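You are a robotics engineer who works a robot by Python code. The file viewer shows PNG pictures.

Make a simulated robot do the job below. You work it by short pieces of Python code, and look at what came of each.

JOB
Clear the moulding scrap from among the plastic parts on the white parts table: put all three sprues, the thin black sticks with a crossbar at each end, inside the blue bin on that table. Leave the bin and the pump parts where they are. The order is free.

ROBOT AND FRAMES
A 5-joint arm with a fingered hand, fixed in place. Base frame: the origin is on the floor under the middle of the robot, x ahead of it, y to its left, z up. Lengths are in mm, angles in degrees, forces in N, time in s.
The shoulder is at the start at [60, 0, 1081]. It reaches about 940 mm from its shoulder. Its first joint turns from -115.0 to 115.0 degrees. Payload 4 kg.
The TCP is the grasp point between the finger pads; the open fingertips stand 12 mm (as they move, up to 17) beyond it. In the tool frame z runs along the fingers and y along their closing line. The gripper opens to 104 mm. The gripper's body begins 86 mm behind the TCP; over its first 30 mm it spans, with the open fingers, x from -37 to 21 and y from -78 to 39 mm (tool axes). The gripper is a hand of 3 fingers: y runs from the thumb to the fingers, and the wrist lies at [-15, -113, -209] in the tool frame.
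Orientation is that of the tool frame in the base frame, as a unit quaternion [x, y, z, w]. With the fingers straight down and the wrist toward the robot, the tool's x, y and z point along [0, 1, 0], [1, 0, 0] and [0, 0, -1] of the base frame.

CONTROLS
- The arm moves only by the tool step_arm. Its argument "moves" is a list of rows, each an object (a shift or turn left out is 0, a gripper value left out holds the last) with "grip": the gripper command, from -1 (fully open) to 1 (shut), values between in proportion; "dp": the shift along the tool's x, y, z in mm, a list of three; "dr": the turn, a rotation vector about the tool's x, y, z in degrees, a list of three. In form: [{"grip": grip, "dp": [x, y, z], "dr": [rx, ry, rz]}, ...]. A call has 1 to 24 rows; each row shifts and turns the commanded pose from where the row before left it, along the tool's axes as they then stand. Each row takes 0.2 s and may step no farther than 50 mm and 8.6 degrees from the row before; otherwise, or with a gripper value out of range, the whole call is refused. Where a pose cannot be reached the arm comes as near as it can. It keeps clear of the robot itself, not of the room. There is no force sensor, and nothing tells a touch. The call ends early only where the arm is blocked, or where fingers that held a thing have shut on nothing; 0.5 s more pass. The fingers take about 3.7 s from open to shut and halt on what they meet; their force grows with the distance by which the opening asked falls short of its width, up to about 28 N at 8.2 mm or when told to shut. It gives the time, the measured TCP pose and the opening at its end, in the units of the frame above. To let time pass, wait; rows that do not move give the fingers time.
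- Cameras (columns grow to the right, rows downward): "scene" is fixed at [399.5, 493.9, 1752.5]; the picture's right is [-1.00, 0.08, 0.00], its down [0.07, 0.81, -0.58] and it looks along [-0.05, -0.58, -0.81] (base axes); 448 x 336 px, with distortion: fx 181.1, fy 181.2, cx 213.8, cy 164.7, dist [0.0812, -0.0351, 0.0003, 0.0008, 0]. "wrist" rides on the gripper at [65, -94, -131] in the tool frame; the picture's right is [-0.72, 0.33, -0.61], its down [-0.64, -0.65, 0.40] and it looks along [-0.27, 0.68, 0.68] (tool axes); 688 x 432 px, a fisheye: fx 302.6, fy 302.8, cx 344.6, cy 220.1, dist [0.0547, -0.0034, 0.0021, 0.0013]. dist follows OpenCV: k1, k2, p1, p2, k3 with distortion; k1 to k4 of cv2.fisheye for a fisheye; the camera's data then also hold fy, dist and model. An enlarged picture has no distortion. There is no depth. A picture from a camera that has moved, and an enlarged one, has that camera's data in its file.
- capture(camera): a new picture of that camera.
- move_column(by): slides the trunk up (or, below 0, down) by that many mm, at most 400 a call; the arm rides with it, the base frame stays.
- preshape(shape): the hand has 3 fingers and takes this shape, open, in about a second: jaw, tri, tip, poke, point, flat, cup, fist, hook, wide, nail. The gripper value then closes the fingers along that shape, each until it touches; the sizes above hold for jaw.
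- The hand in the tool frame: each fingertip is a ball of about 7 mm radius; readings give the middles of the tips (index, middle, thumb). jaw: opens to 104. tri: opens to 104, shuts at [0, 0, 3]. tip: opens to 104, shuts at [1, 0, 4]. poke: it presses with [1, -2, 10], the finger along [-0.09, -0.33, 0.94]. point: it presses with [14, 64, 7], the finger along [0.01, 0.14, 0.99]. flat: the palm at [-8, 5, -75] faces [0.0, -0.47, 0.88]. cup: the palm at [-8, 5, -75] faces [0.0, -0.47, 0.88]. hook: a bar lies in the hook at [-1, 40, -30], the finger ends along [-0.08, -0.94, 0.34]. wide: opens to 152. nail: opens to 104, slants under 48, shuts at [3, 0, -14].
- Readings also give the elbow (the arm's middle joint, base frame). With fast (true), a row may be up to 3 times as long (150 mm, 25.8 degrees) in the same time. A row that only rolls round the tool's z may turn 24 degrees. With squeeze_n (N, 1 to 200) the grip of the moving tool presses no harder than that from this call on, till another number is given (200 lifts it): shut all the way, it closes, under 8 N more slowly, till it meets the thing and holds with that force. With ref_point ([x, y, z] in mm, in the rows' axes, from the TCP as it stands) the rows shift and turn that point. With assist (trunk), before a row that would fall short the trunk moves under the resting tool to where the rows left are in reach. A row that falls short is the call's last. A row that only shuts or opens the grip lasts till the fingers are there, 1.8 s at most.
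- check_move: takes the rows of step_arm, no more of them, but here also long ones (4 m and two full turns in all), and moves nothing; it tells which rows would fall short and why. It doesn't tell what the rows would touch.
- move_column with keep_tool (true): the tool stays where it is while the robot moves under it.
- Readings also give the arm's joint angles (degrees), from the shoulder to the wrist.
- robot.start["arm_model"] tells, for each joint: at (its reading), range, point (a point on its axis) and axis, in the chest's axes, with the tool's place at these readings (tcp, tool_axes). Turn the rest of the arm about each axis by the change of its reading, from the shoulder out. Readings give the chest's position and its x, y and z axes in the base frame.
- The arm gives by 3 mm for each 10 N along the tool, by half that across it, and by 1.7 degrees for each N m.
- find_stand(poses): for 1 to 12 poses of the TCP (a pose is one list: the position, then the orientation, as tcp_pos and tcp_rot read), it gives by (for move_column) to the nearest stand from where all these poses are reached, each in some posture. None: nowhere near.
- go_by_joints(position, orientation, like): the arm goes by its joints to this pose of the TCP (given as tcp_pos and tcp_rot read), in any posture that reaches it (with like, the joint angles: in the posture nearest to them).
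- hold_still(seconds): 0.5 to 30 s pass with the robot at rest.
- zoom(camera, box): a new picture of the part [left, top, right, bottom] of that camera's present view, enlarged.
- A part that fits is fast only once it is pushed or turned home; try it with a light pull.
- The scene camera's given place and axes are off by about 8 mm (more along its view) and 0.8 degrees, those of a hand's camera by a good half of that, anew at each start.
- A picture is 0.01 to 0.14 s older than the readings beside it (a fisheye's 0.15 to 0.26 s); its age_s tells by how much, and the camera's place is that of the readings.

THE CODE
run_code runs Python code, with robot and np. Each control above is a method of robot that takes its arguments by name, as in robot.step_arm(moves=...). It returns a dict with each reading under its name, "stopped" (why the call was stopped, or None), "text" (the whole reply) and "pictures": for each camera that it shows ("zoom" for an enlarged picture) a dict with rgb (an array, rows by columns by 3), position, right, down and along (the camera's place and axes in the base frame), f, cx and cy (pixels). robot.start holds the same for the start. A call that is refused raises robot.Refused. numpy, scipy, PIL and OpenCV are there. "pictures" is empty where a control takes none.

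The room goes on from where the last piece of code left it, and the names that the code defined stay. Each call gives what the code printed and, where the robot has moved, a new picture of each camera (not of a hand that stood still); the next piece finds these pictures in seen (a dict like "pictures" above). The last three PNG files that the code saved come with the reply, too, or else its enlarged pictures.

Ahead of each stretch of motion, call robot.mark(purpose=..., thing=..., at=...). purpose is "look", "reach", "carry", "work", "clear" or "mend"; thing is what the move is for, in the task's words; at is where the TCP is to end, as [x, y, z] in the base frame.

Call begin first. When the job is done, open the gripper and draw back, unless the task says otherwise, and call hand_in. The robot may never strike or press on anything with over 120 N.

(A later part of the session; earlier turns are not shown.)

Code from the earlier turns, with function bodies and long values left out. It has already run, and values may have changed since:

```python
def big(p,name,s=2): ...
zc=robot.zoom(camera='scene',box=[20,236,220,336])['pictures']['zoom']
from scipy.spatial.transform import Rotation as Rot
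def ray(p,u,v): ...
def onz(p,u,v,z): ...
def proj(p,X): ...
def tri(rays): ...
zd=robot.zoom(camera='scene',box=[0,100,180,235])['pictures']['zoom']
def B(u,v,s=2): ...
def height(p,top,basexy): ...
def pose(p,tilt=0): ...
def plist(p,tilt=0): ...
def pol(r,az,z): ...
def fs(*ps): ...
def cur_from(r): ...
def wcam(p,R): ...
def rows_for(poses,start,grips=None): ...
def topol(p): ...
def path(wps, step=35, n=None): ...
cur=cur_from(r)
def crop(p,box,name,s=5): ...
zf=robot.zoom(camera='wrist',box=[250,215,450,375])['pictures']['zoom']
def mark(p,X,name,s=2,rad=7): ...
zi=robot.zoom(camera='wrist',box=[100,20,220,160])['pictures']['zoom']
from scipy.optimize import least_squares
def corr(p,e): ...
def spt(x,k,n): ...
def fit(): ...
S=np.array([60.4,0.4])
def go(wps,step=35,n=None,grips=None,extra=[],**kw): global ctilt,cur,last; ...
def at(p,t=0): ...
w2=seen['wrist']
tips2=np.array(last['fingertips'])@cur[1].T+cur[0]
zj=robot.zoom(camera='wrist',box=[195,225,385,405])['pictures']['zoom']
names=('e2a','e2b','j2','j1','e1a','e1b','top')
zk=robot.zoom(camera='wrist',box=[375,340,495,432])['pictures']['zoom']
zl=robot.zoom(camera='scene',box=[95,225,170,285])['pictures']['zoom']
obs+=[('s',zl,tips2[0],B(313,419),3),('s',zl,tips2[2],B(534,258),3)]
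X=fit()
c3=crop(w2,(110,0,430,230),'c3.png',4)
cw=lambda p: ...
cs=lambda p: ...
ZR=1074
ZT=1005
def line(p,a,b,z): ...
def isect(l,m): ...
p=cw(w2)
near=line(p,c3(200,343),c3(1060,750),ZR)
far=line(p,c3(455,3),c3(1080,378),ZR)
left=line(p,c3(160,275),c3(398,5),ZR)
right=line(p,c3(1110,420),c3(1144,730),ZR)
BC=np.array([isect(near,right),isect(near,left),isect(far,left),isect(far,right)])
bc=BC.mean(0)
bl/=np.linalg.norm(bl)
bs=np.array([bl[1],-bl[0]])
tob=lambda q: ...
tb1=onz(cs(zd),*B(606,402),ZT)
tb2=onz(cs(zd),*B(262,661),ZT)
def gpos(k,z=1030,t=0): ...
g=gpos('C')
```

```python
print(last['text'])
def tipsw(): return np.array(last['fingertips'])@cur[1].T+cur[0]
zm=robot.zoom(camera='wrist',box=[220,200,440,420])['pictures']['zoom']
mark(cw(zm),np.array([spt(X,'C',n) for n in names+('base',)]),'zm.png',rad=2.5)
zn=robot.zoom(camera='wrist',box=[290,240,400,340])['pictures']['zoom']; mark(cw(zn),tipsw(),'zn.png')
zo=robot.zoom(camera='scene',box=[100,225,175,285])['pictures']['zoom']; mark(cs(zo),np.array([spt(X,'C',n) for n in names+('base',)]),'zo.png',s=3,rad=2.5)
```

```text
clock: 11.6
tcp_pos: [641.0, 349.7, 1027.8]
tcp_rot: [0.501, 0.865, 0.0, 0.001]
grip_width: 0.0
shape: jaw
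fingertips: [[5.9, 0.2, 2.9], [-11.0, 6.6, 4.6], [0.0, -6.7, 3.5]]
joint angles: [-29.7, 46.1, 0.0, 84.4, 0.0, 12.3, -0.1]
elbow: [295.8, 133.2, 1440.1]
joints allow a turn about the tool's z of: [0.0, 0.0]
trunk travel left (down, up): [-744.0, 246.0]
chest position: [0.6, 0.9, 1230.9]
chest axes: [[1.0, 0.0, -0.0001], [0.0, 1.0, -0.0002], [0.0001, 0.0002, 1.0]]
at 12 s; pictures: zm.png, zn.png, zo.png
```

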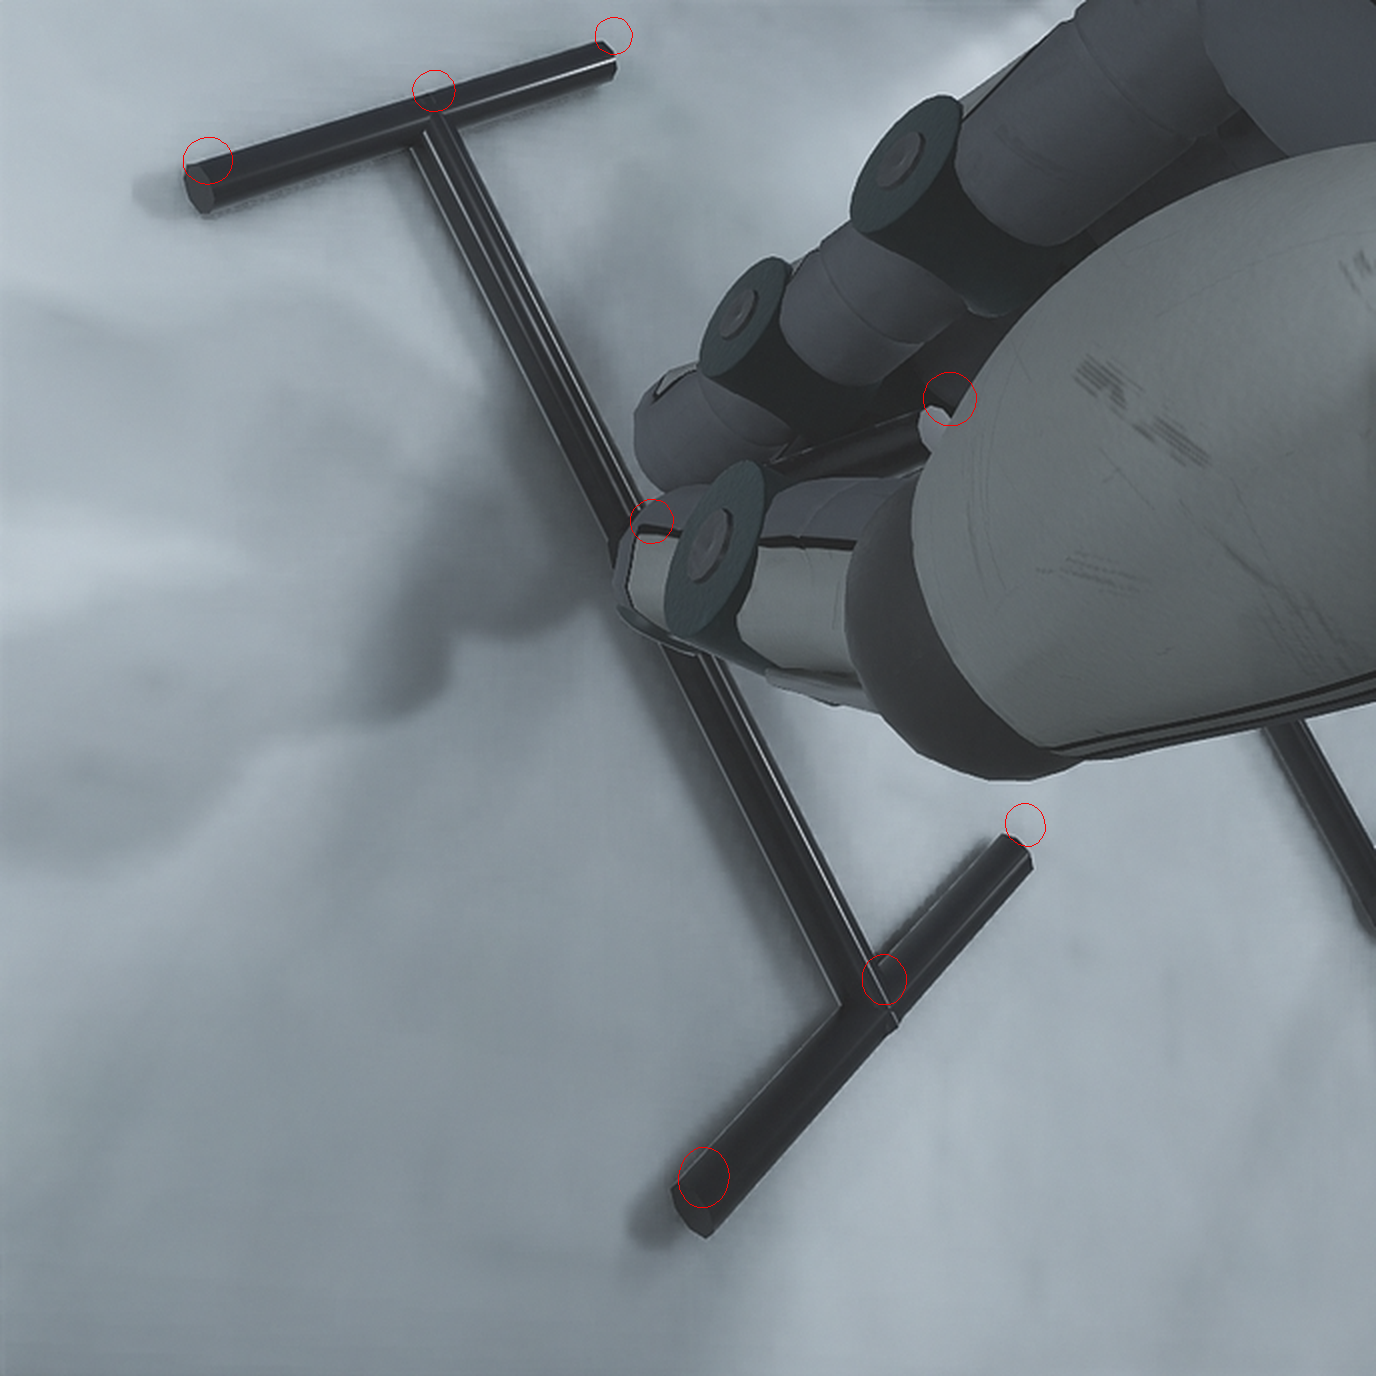

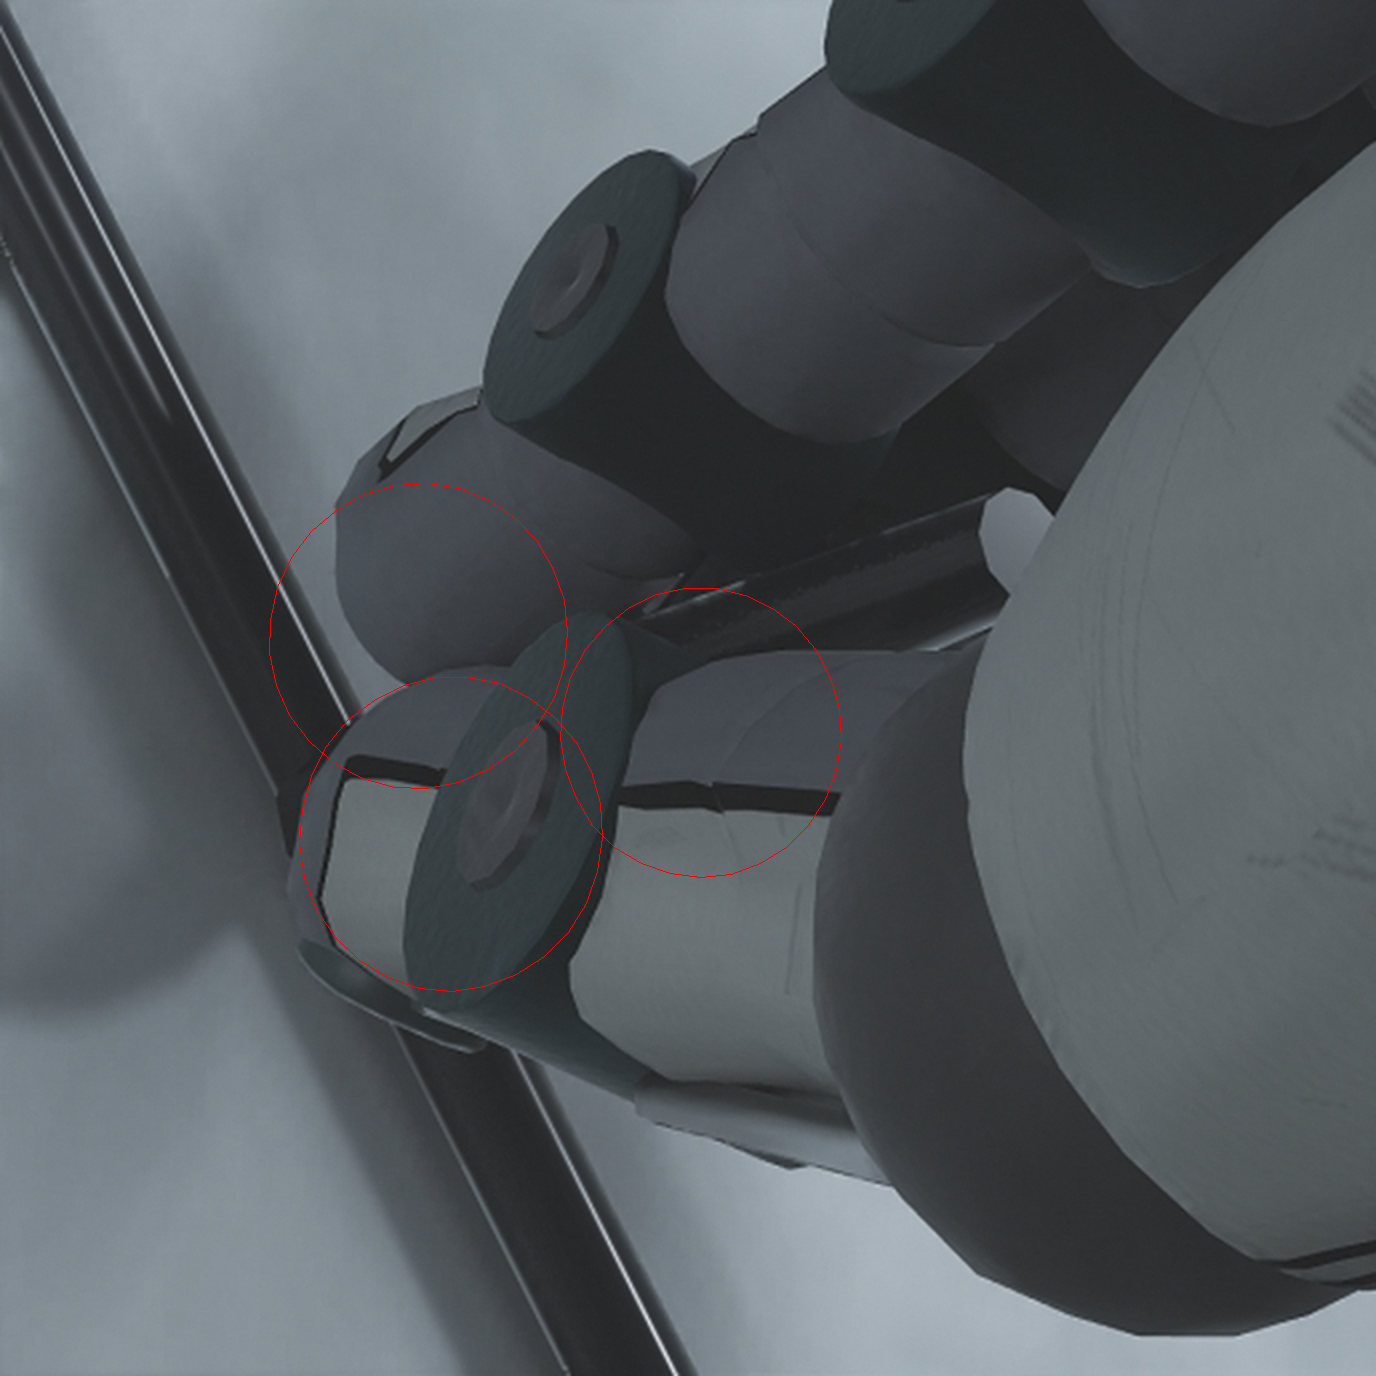

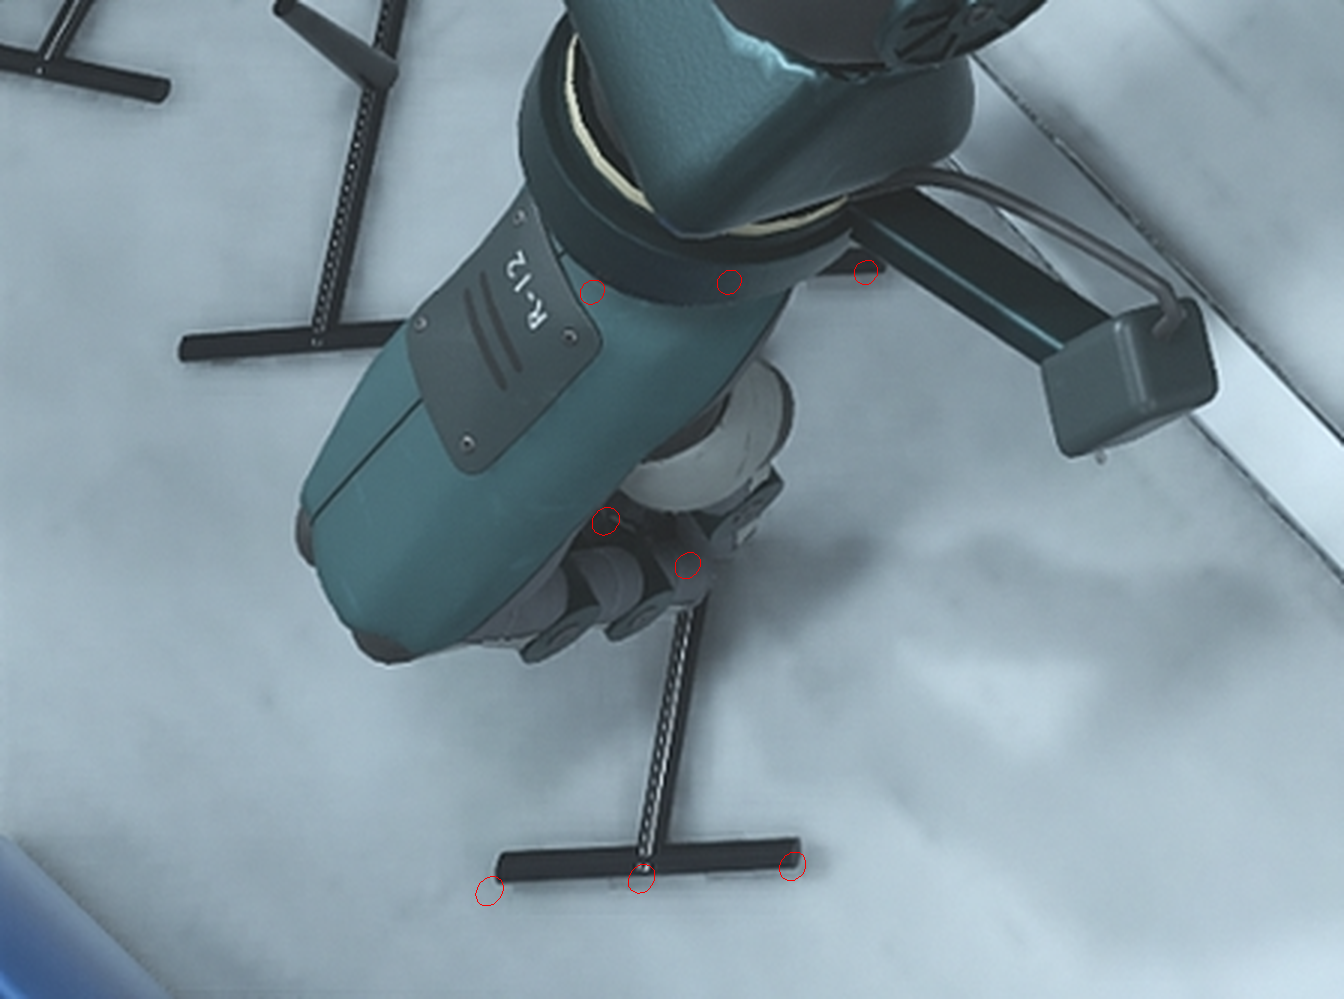

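```python
robot.mark(purpose='carry',thing='sprue nearest the bin',at=[697,540,1055])
gC=cur
q=topol(cur[0])
go([[q[0]+2,q[1],1075,0]],n=6)
zm=robot.zoom(camera='wrist',box=[220,200,440,420])['pictures']['zoom']; big(zm,'zm.png')
zo=robot.zoom(camera='scene',box=[100,225,175,285])['pictures']['zoom']; big(zo,'zo.png',3)
```

```text
rows 6 stopped None tcp [ 644.6  350.1 1076.9] err [ 1.886 -0.631  1.9  ] rot err [-0.214 -0.141 -0.058] w 0.0 [[6.6, 2.1, 3.5], [-11.0, 4.2, 4.2], [-2.0, -6.3, 2.8]] [-29.7, 42.0, 0.0, 83.2, 0.0, 17.7, -0.1] [0.6, 0.9, 1230.9]
at 14 s; pictures: scene, wrist, zm.png, zo.png
```

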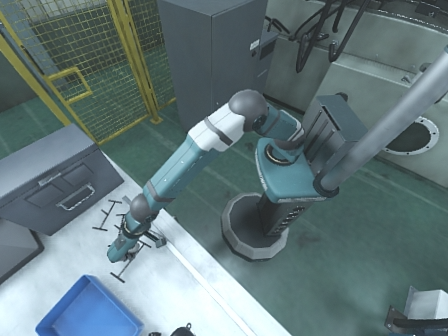

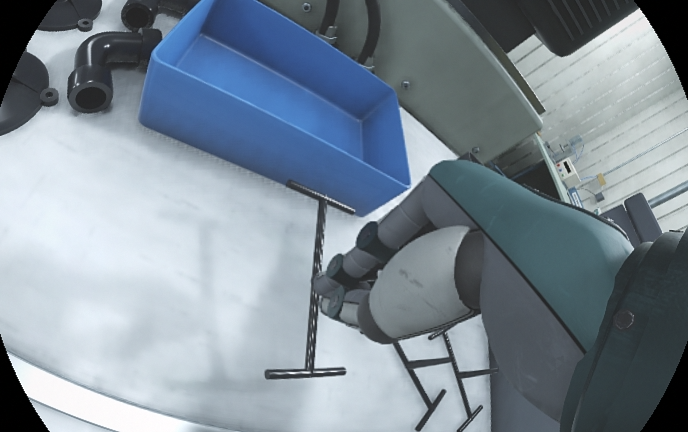

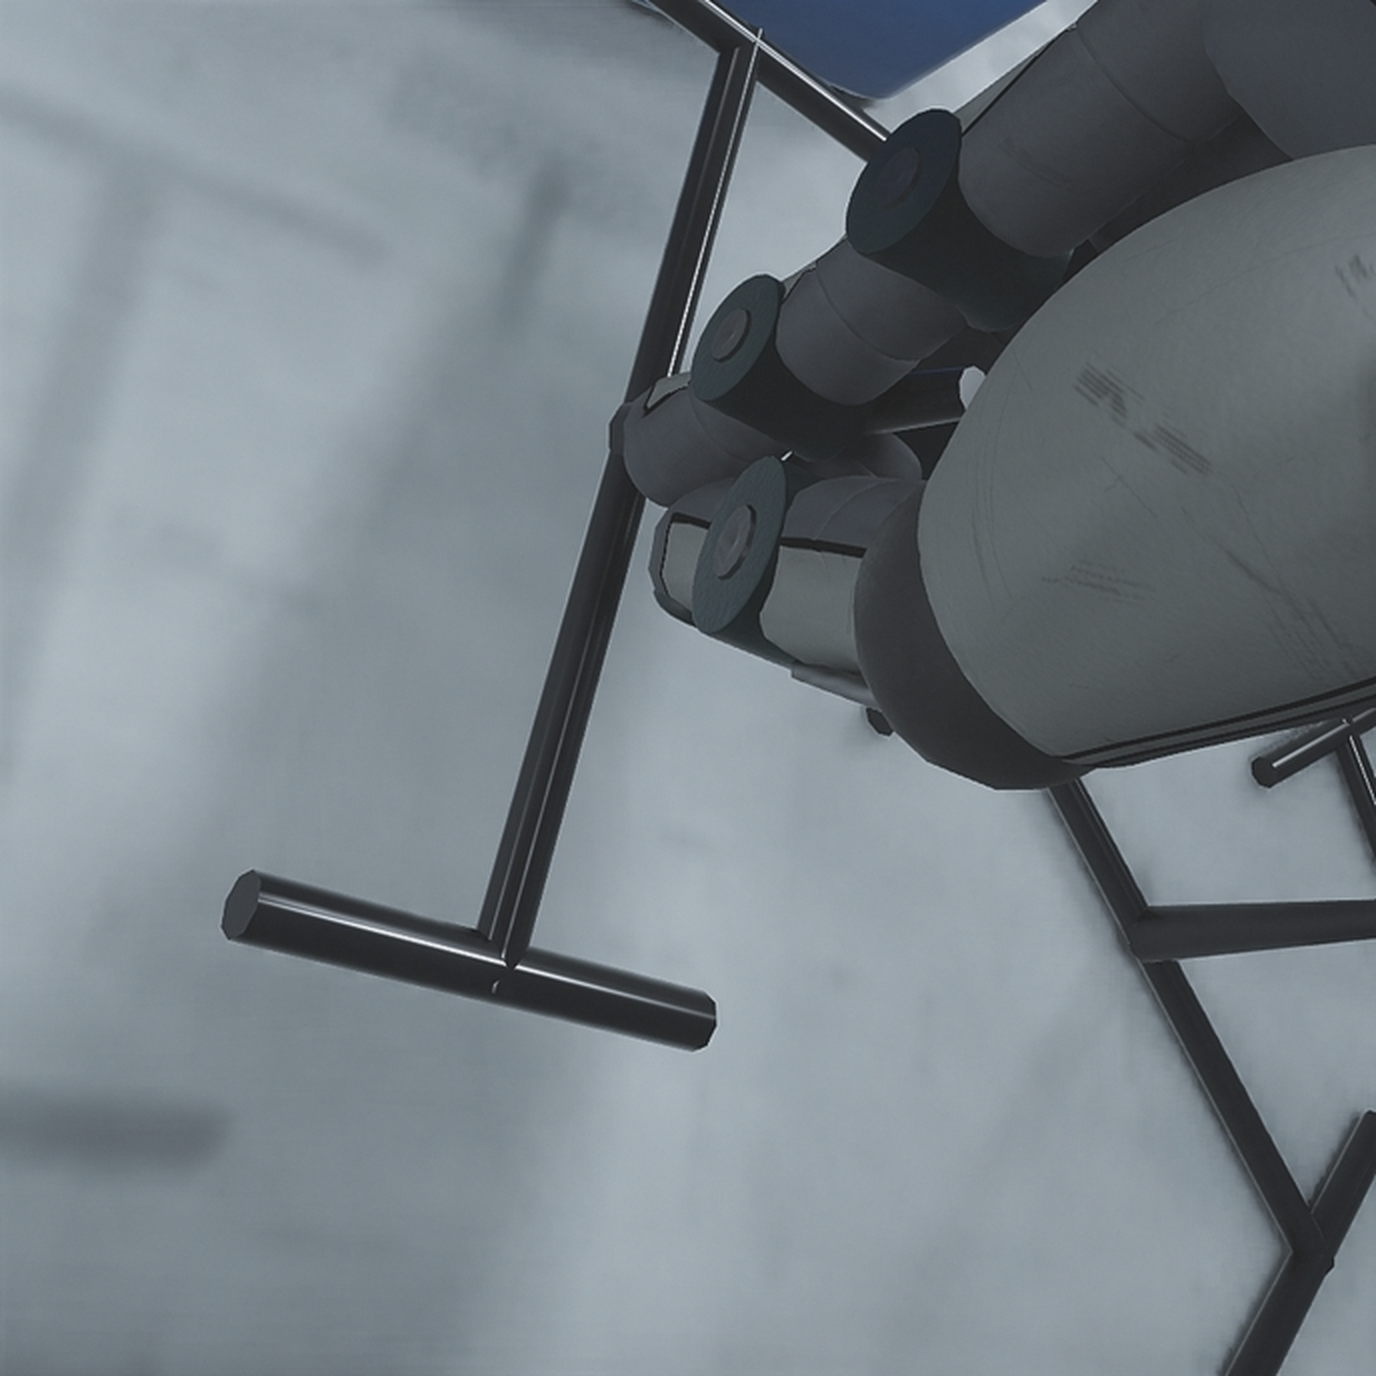

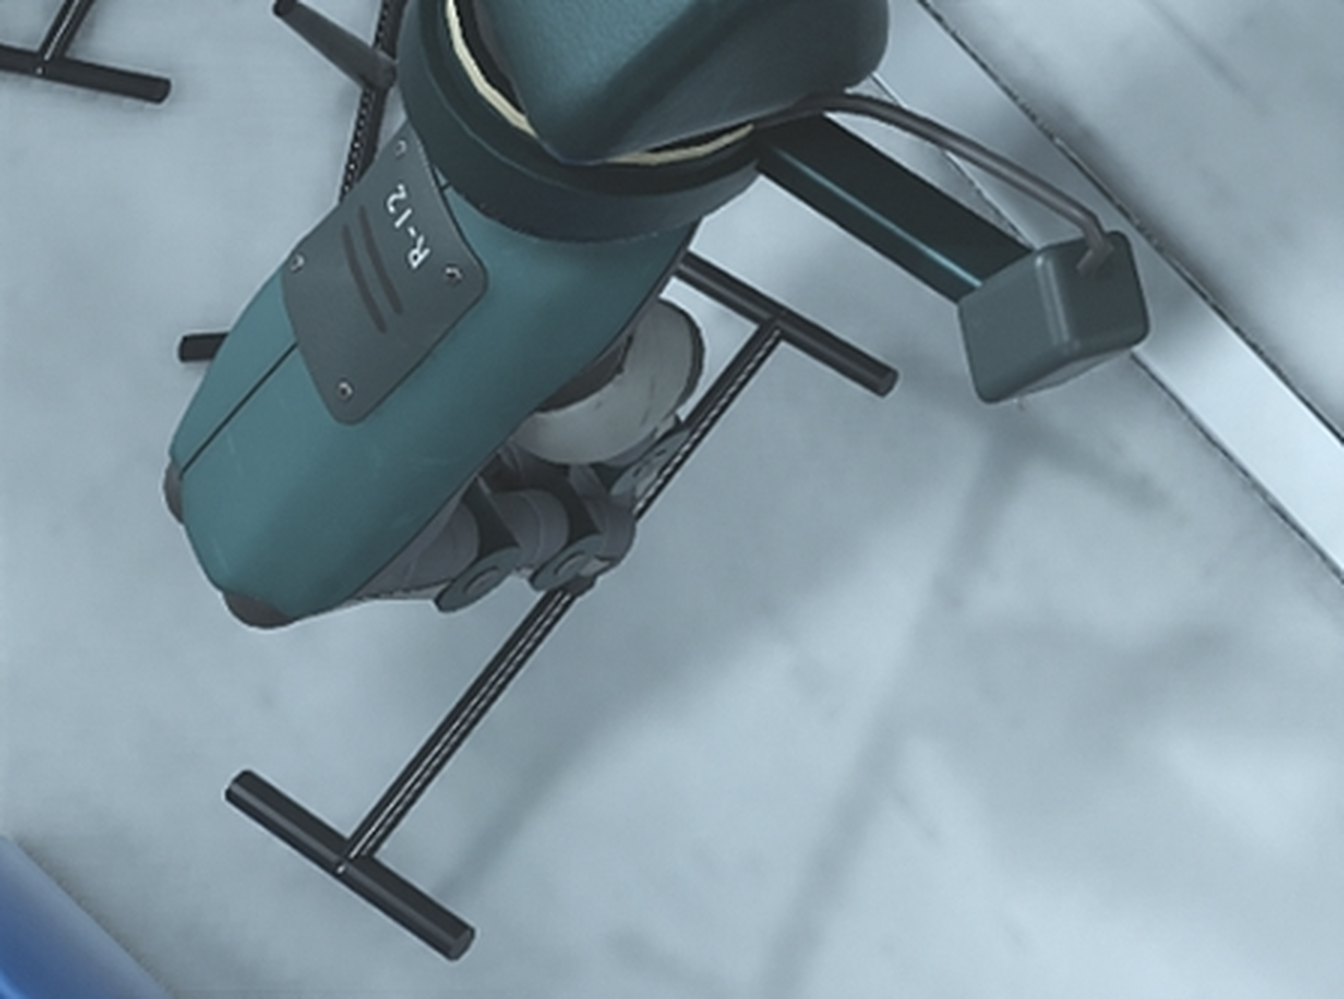

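```python
L,Wd,H=X[13:16]
MP=dict(j1=[-L/2,0,0],j2=[L/2,0,0],e1a=[-L/2,-Wd/2,0],e1b=[-L/2,Wd/2,0],e2a=[L/2,-Wd/2,0],e2b=[L/2,Wd/2,0],top=[0,0,H],base=[0,0,0])
def fitsprue(ob,x0):
    def res(x):
        R=Rot.from_rotvec(x[3:]).as_matrix()
        return np.concatenate([proj(p,x[:3]+R@MP[n])[0]-uv for p,n,uv in ob])
    s=least_squares(res,x0,loss='soft_l1',f_scale=3); x=s.x; R=Rot.from_rotvec(x[3:]).as_matrix()
    print('rms',np.sqrt(np.mean(s.fun**2)),'pos',x[:3],'ypr',Rot.from_matrix(R).as_euler('ZYX',degrees=True))
    T={n:cur[1].T@(x[:3]+R@MP[n]-cur[0]) for n in MP}
    print({n:v.round(1).tolist() for n,v in T.items()})
    return T
ob=[(cw(zm),n,B(*q)) for n,q in dict(e1b=(241,905),e1a=(708,1022),j1=(499,967),j2=(741,38),top=(980,392)).items()]
ob+=[(cs(zo),n,B(*q,3)) for n,q in dict(e1b=(891,383),j1=(777,317),j2=(349,864),e2a=(235,783),e2b=(463,946)).items()]
T=fitsprue(ob,np.r_[cur[0]-[0,0,20],0,0,1.1])
print(robot.capture(camera='wrist')['text'])
zn=robot.zoom(camera='wrist',box=[290,240,400,340])['pictures']['zoom']; mark(cw(zn),tipsw(),'zn.png')
```

```text
rms 10.528514742656967 pos [ 649.4    358.472 1054.698] ypr [45.178 -7.154 10.25 ]
{'j1': [-10.1, -46.6, 29.2], 'j2': [19.9, 63.1, 15.3], 'e1a': [-38.4, -38.2, 34.6], 'e1b': [18.2, -55.0, 23.8], 'e2a': [-8.4, 71.5, 20.7], 'e2b': [48.3, 54.6, 9.8], 'top': [-5.6, 4.8, -27.7], 'base': [4.9, 8.2, 22.2]}
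taken
at 14 s; pictures: zn.png
```

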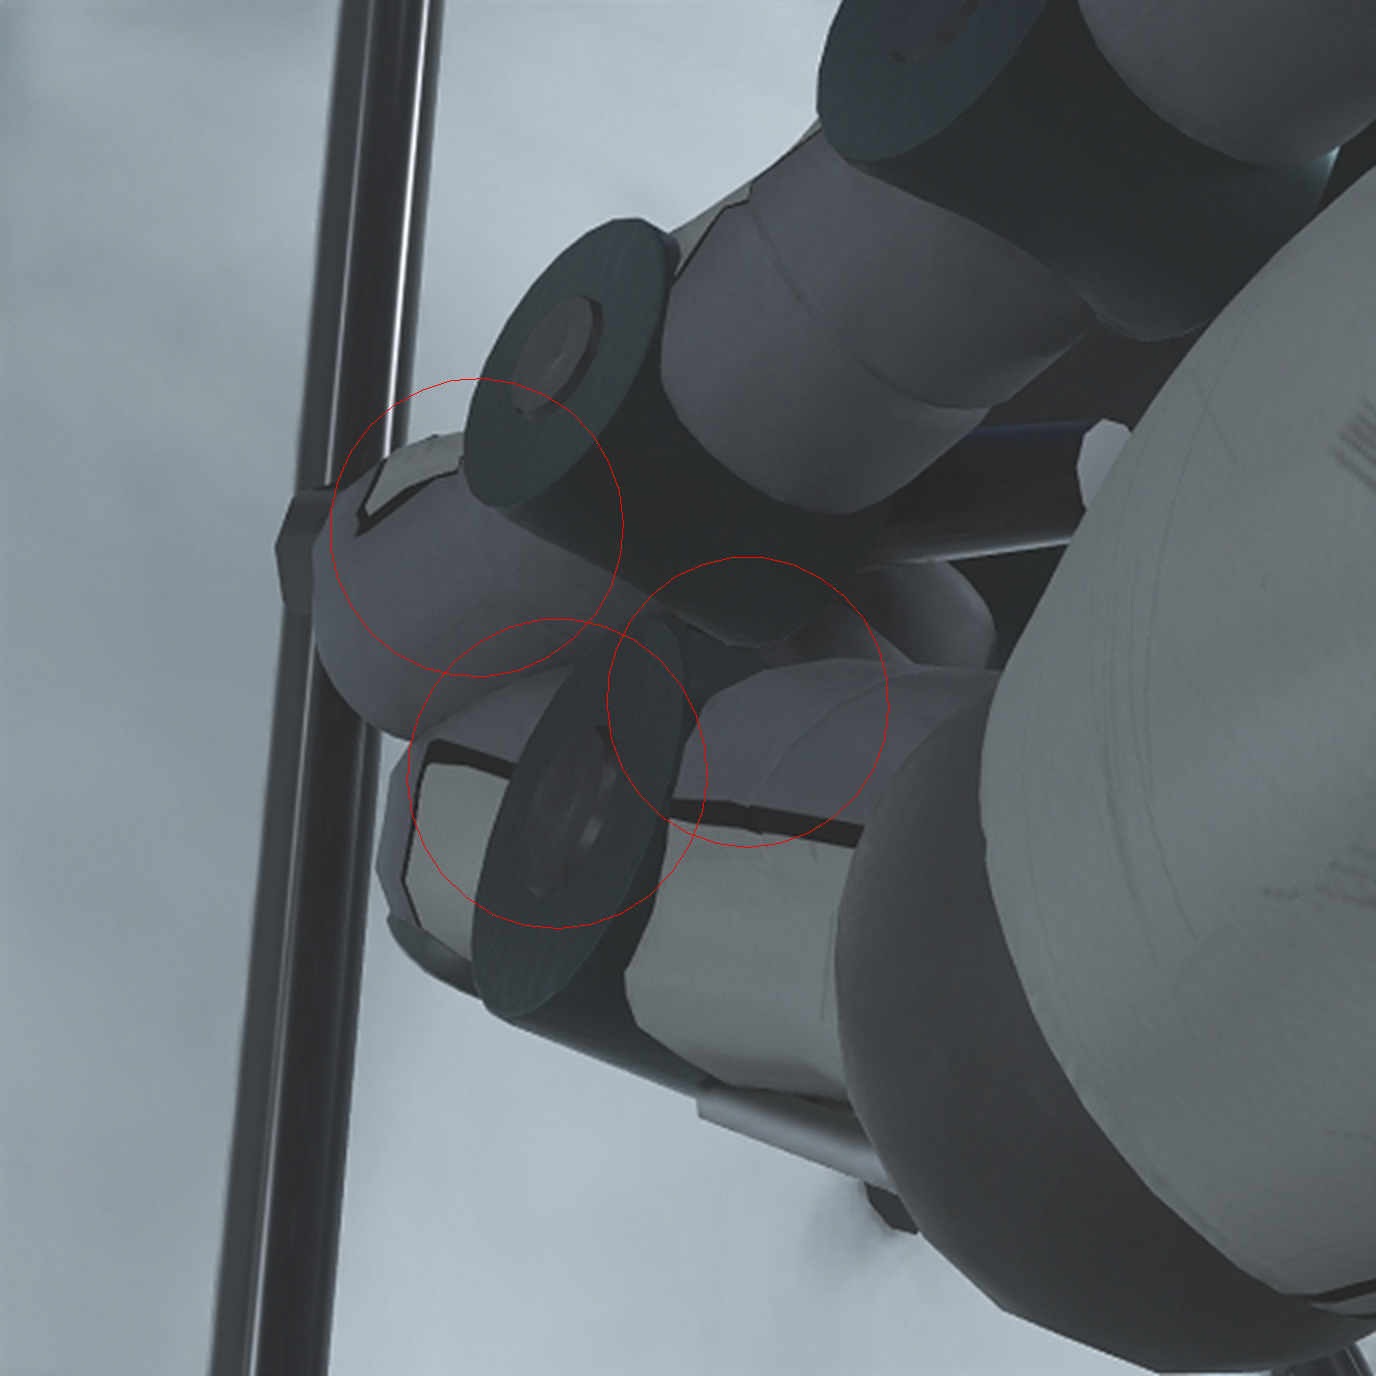

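```python
zm=robot.zoom(camera='wrist',box=[220,160,460,400])['pictures']['zoom']; big(zm,'zm.png')
zo=robot.zoom(camera='scene',box=[100,225,175,285])['pictures']['zoom']; big(zo,'zo.png',3)
```

```text
at 14 s; pictures: zm.png, zo.png
```

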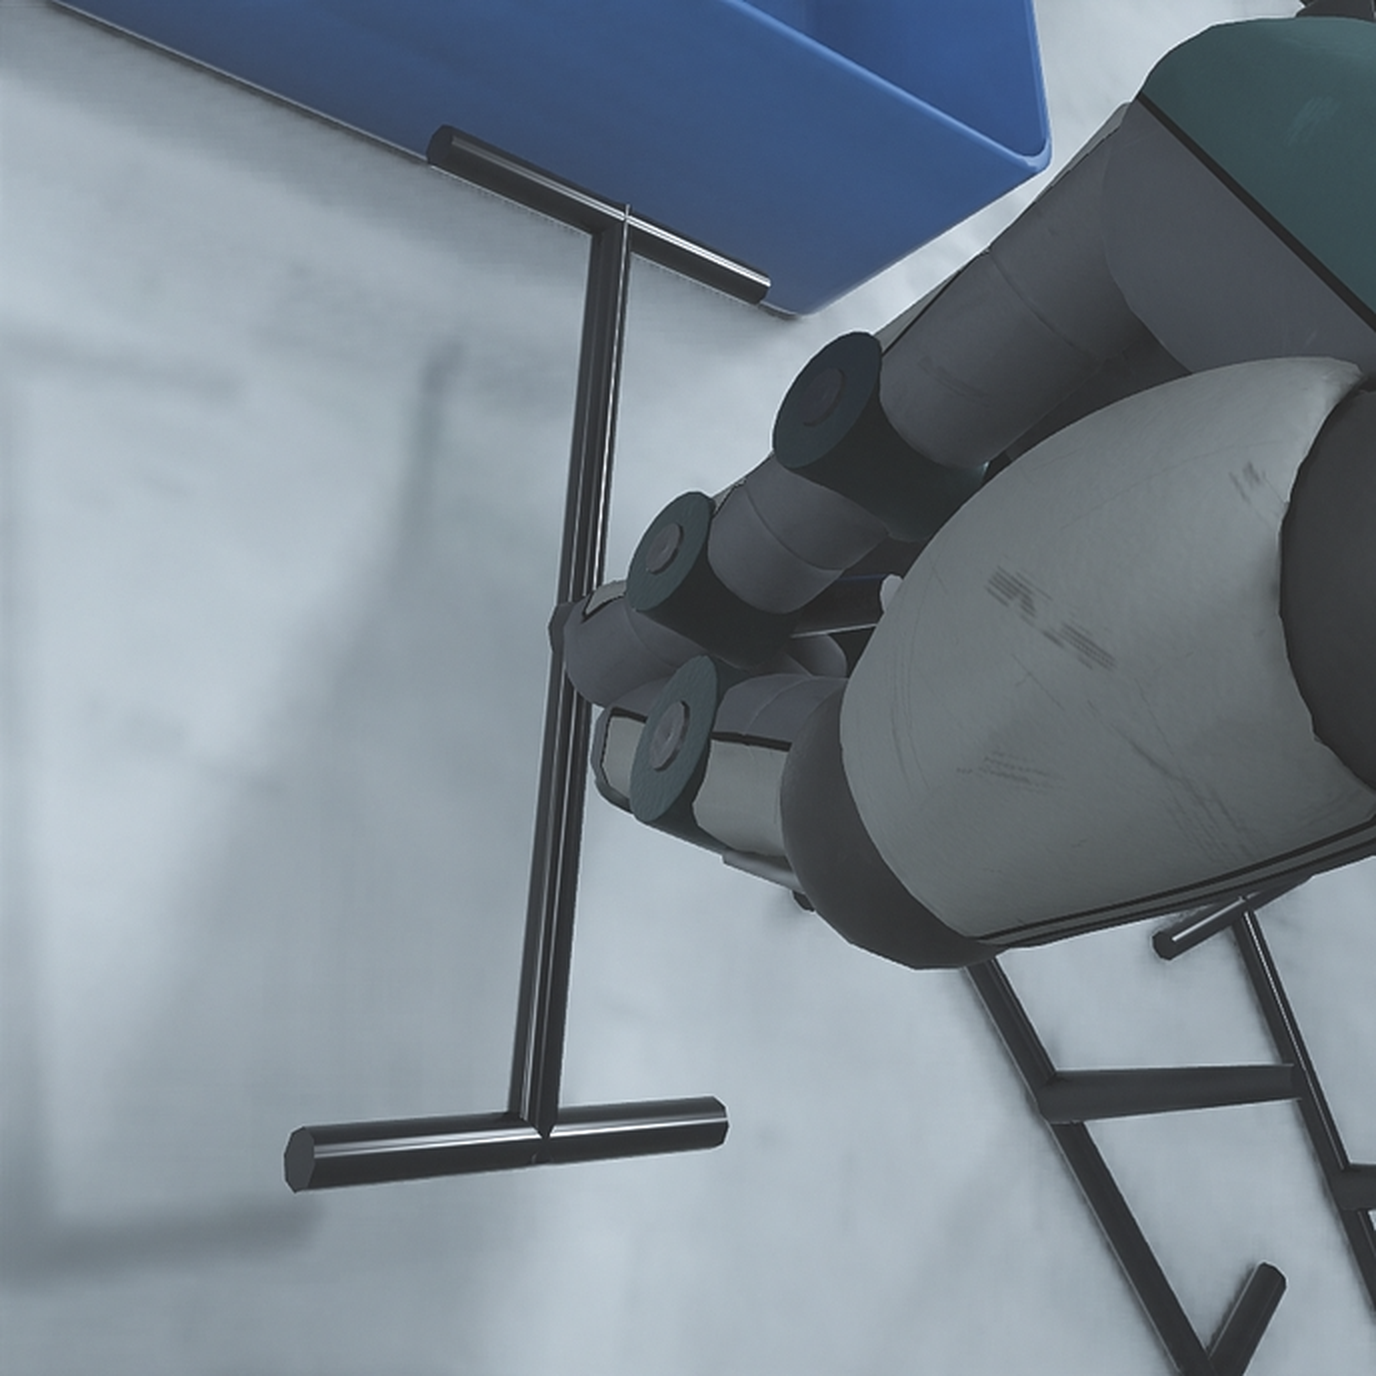

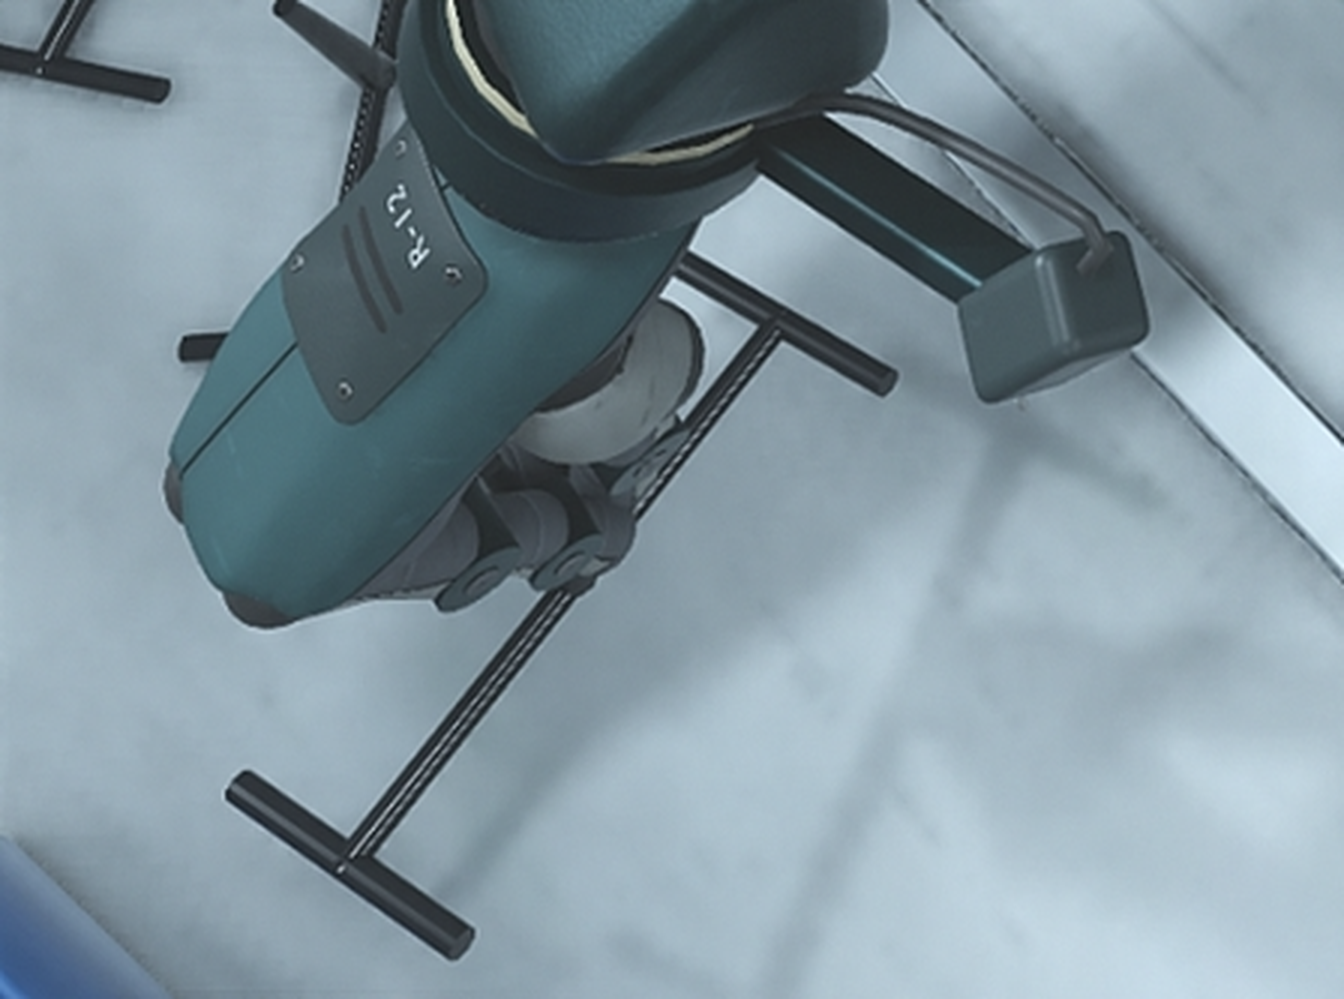

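```python
ob=[(cw(zm),n,B(*q)) for n,q in dict(e1b=(300,1159),e1a=(723,1122),j1=(534,1138),j2=(613,222),e2b=(440,144),e2a=(765,290),top=(898,598)).items()]
ob+=[(cs(zo),n,B(*q,3)) for n,q in dict(e1b=(891,383),j1=(777,317),j2=(349,864),e2a=(235,783),e2b=(463,946)).items()]
T=fitsprue(ob,np.r_[cur[0]-[0,0,20],0,0,1.1])
def inbin(T,p,t):
    p,R=pose(p,t); return {n:tob(p+R@v) for n,v in T.items()}
def place(T,l,s,t,zlow):
    # TCP so that the sprue's middle is at bin coords (l,s) and its lowest end at zlow
    want=np.r_[bc+l*bl+s*bs,0]; p=want+[0,0,1050]
    for _ in range(4):
        _,R=pose(p,t); p[:2]=want[:2]-(R@T['base'])[:2]; p[2]=zlow-min((R@v)[2] for v in T.values())
    return p
def wristdist(p,t):
    p,R=pose(p,t); w=p+R@[-15,-113,-209]; return np.linalg.norm(w-[*S,last['chest position'][2]])
for t in (8,12,16):
    p=place(T,45,0,t,1013); print(t,p,wristdist(p,t),wristdist(p+[0,0,90],t),{n:v.round().tolist() for n,v in inbin(T,p,t).items() if n[0]=='e'})
# thumb's knuckle
P,e=tri([ray(cw(zm),*B(945,805)),ray(cs(zo),*B(650,358,3))]); print(cur[1].T@(P-cur[0]),e, 163/2/zm['f']*((P-zm['position'])@zm['along']))
```

```text
rms 1.521803545310702 pos [ 650.001  357.696 1054.426] ypr [57.141 -9.9    7.426]
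{'j1': [-21.9, -41.8, 32.2], 'j2': [29.8, 58.6, 12.8], 'e1a': [-48.1, -27.6, 36.2], 'e1b': [4.3, -56.0, 28.3], 'e2a': [3.7, 72.8, 16.7], 'e2b': [56.0, 44.3, 8.8], 'top': [-6.0, 3.8, -27.5], 'base': [4.0, 8.4, 22.5]}
8 [ 690.821  537.268 1052.648] 687.0476572474929 694.6022345803698 {'e1a': [2.0, -45.0, 1013.0], 'e1b': [60.0, -61.0, 1017.0], 'e2a': [30.0, 61.0, 1046.0], 'e2b': [88.0, 45.0, 1050.0]}
12 [ 689.705  536.351 1054.104] 672.496134158311 679.0411015544433 {'e1a': [2.0, -43.0, 1013.0], 'e1b': [59.0, -60.0, 1015.0], 'e2a': [31.0, 60.0, 1053.0], 'e2b': [88.0, 43.0, 1055.0]}
16 [ 688.637  535.474 1055.631] 658.8778316246888 664.2497894262849 {'e1a': [1.0, -42.0, 1013.0], 'e1b': [59.0, -59.0, 1013.0], 'e2a': [31.0, 59.0, 1060.0], 'e2b': [89.0, 42.0, 1059.0]}
[  2.687 -31.547 -53.88 ] [0.0, 0.0] 12.352791460097341
at 14 s; pictures: none, as the robot has not moved
```

```python
pC=place(T,55,0,12,1013); q=topol(pC); print(pC,q)
robot.mark(purpose='carry',thing='sprue nearest the bin',at=[float(v) for v in pC])
go([[688,31.8,1118,2],[745,35.8,1148,6],[q[0],q[1],1132,12]],22)
zm=robot.zoom(camera='wrist',box=[170,100,490,420])['pictures']['zoom']
def held(): return np.array([cur[0]+cur[1]@v for v in T.values()])
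mark(cw(zm),np.vstack([held(),np.c_[BC,[ZR]*4]]),'zm.png',rad=2.5)
zo=robot.zoom(camera='scene',box=[60,261,160,336])['pictures']['zoom']; mark(cs(zo),held(),'zo.png',3,2.5)
```

```text
[ 681.895  542.343 1054.104] [ 824.595   41.088 1054.104]
rows 12 stopped None tcp [ 681.9  543.9 1131.3] err [ 0.005  1.557 -0.7  ] rot err [ 0.292 -0.108 -0.12 ] w 0.0 [[6.5, 0.2, 2.9], [-11.1, 3.3, 3.7], [-2.6, -7.1, 2.1]] [-40.1, 62.3, 0.0, 40.5, 0.0, 28.5, -0.1] [0.6, 1.1, 1230.9]
at 17 s; pictures: scene, wrist, zm.png, zo.png
```

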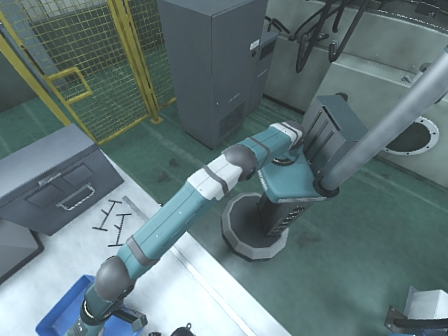

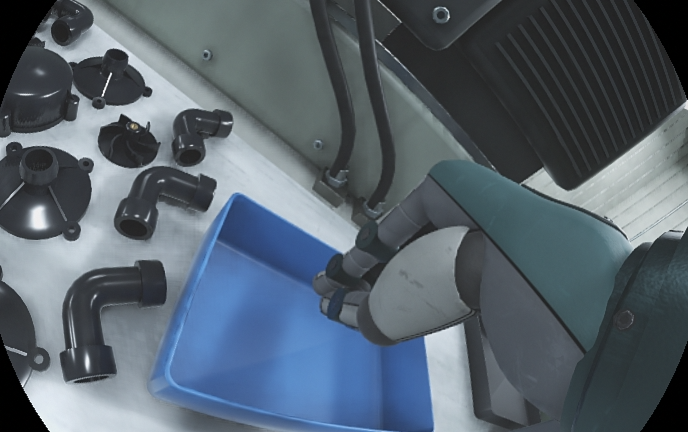

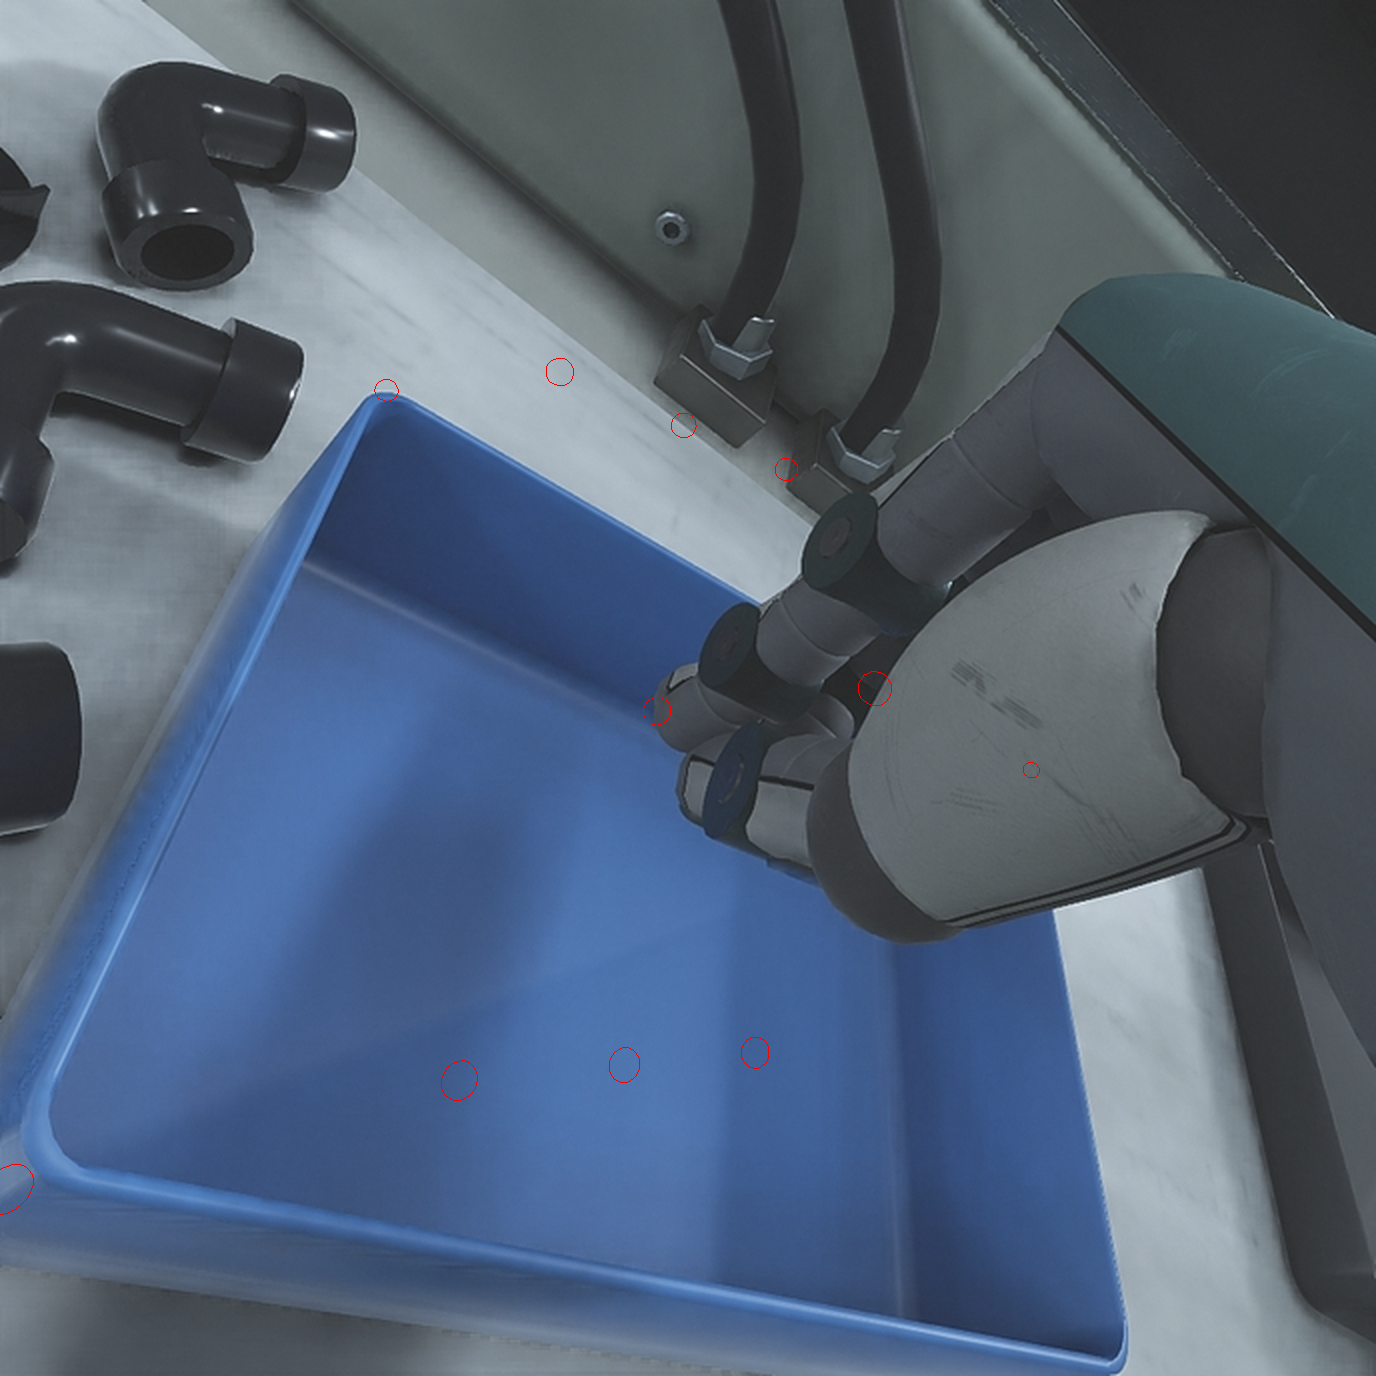

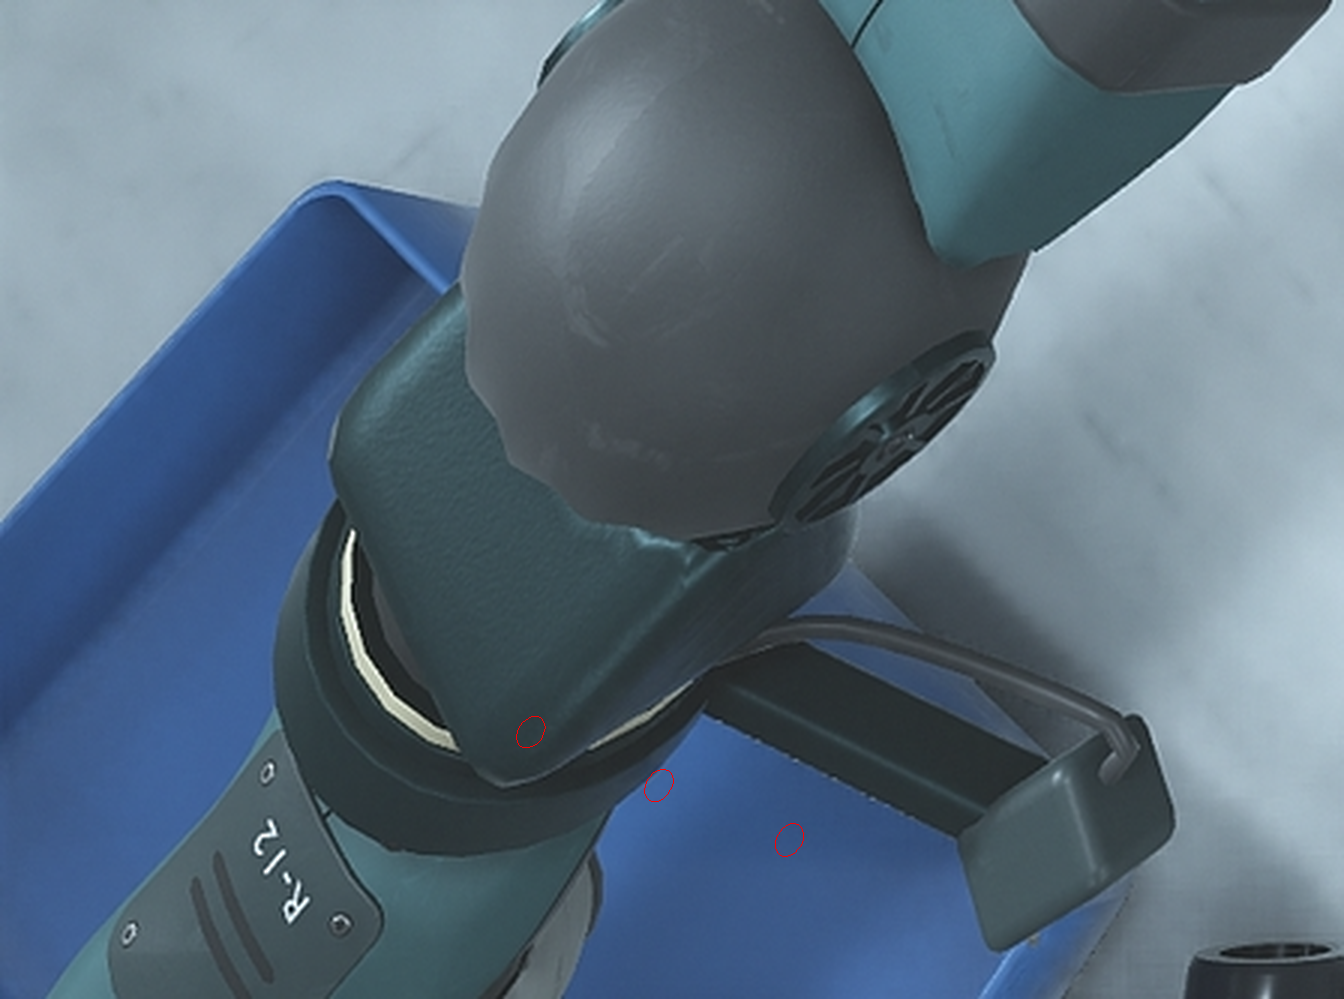

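```python
zo=robot.zoom(camera='scene',box=[70,205,210,310])['pictures']['zoom']; big(zo,'zo.png',3)
zp=robot.zoom(camera='wrist',box=[30,250,400,432])['pictures']['zoom']; big(zp,'zp.png',1)
```

```text
at 17 s; pictures: zo.png, zp.png
```

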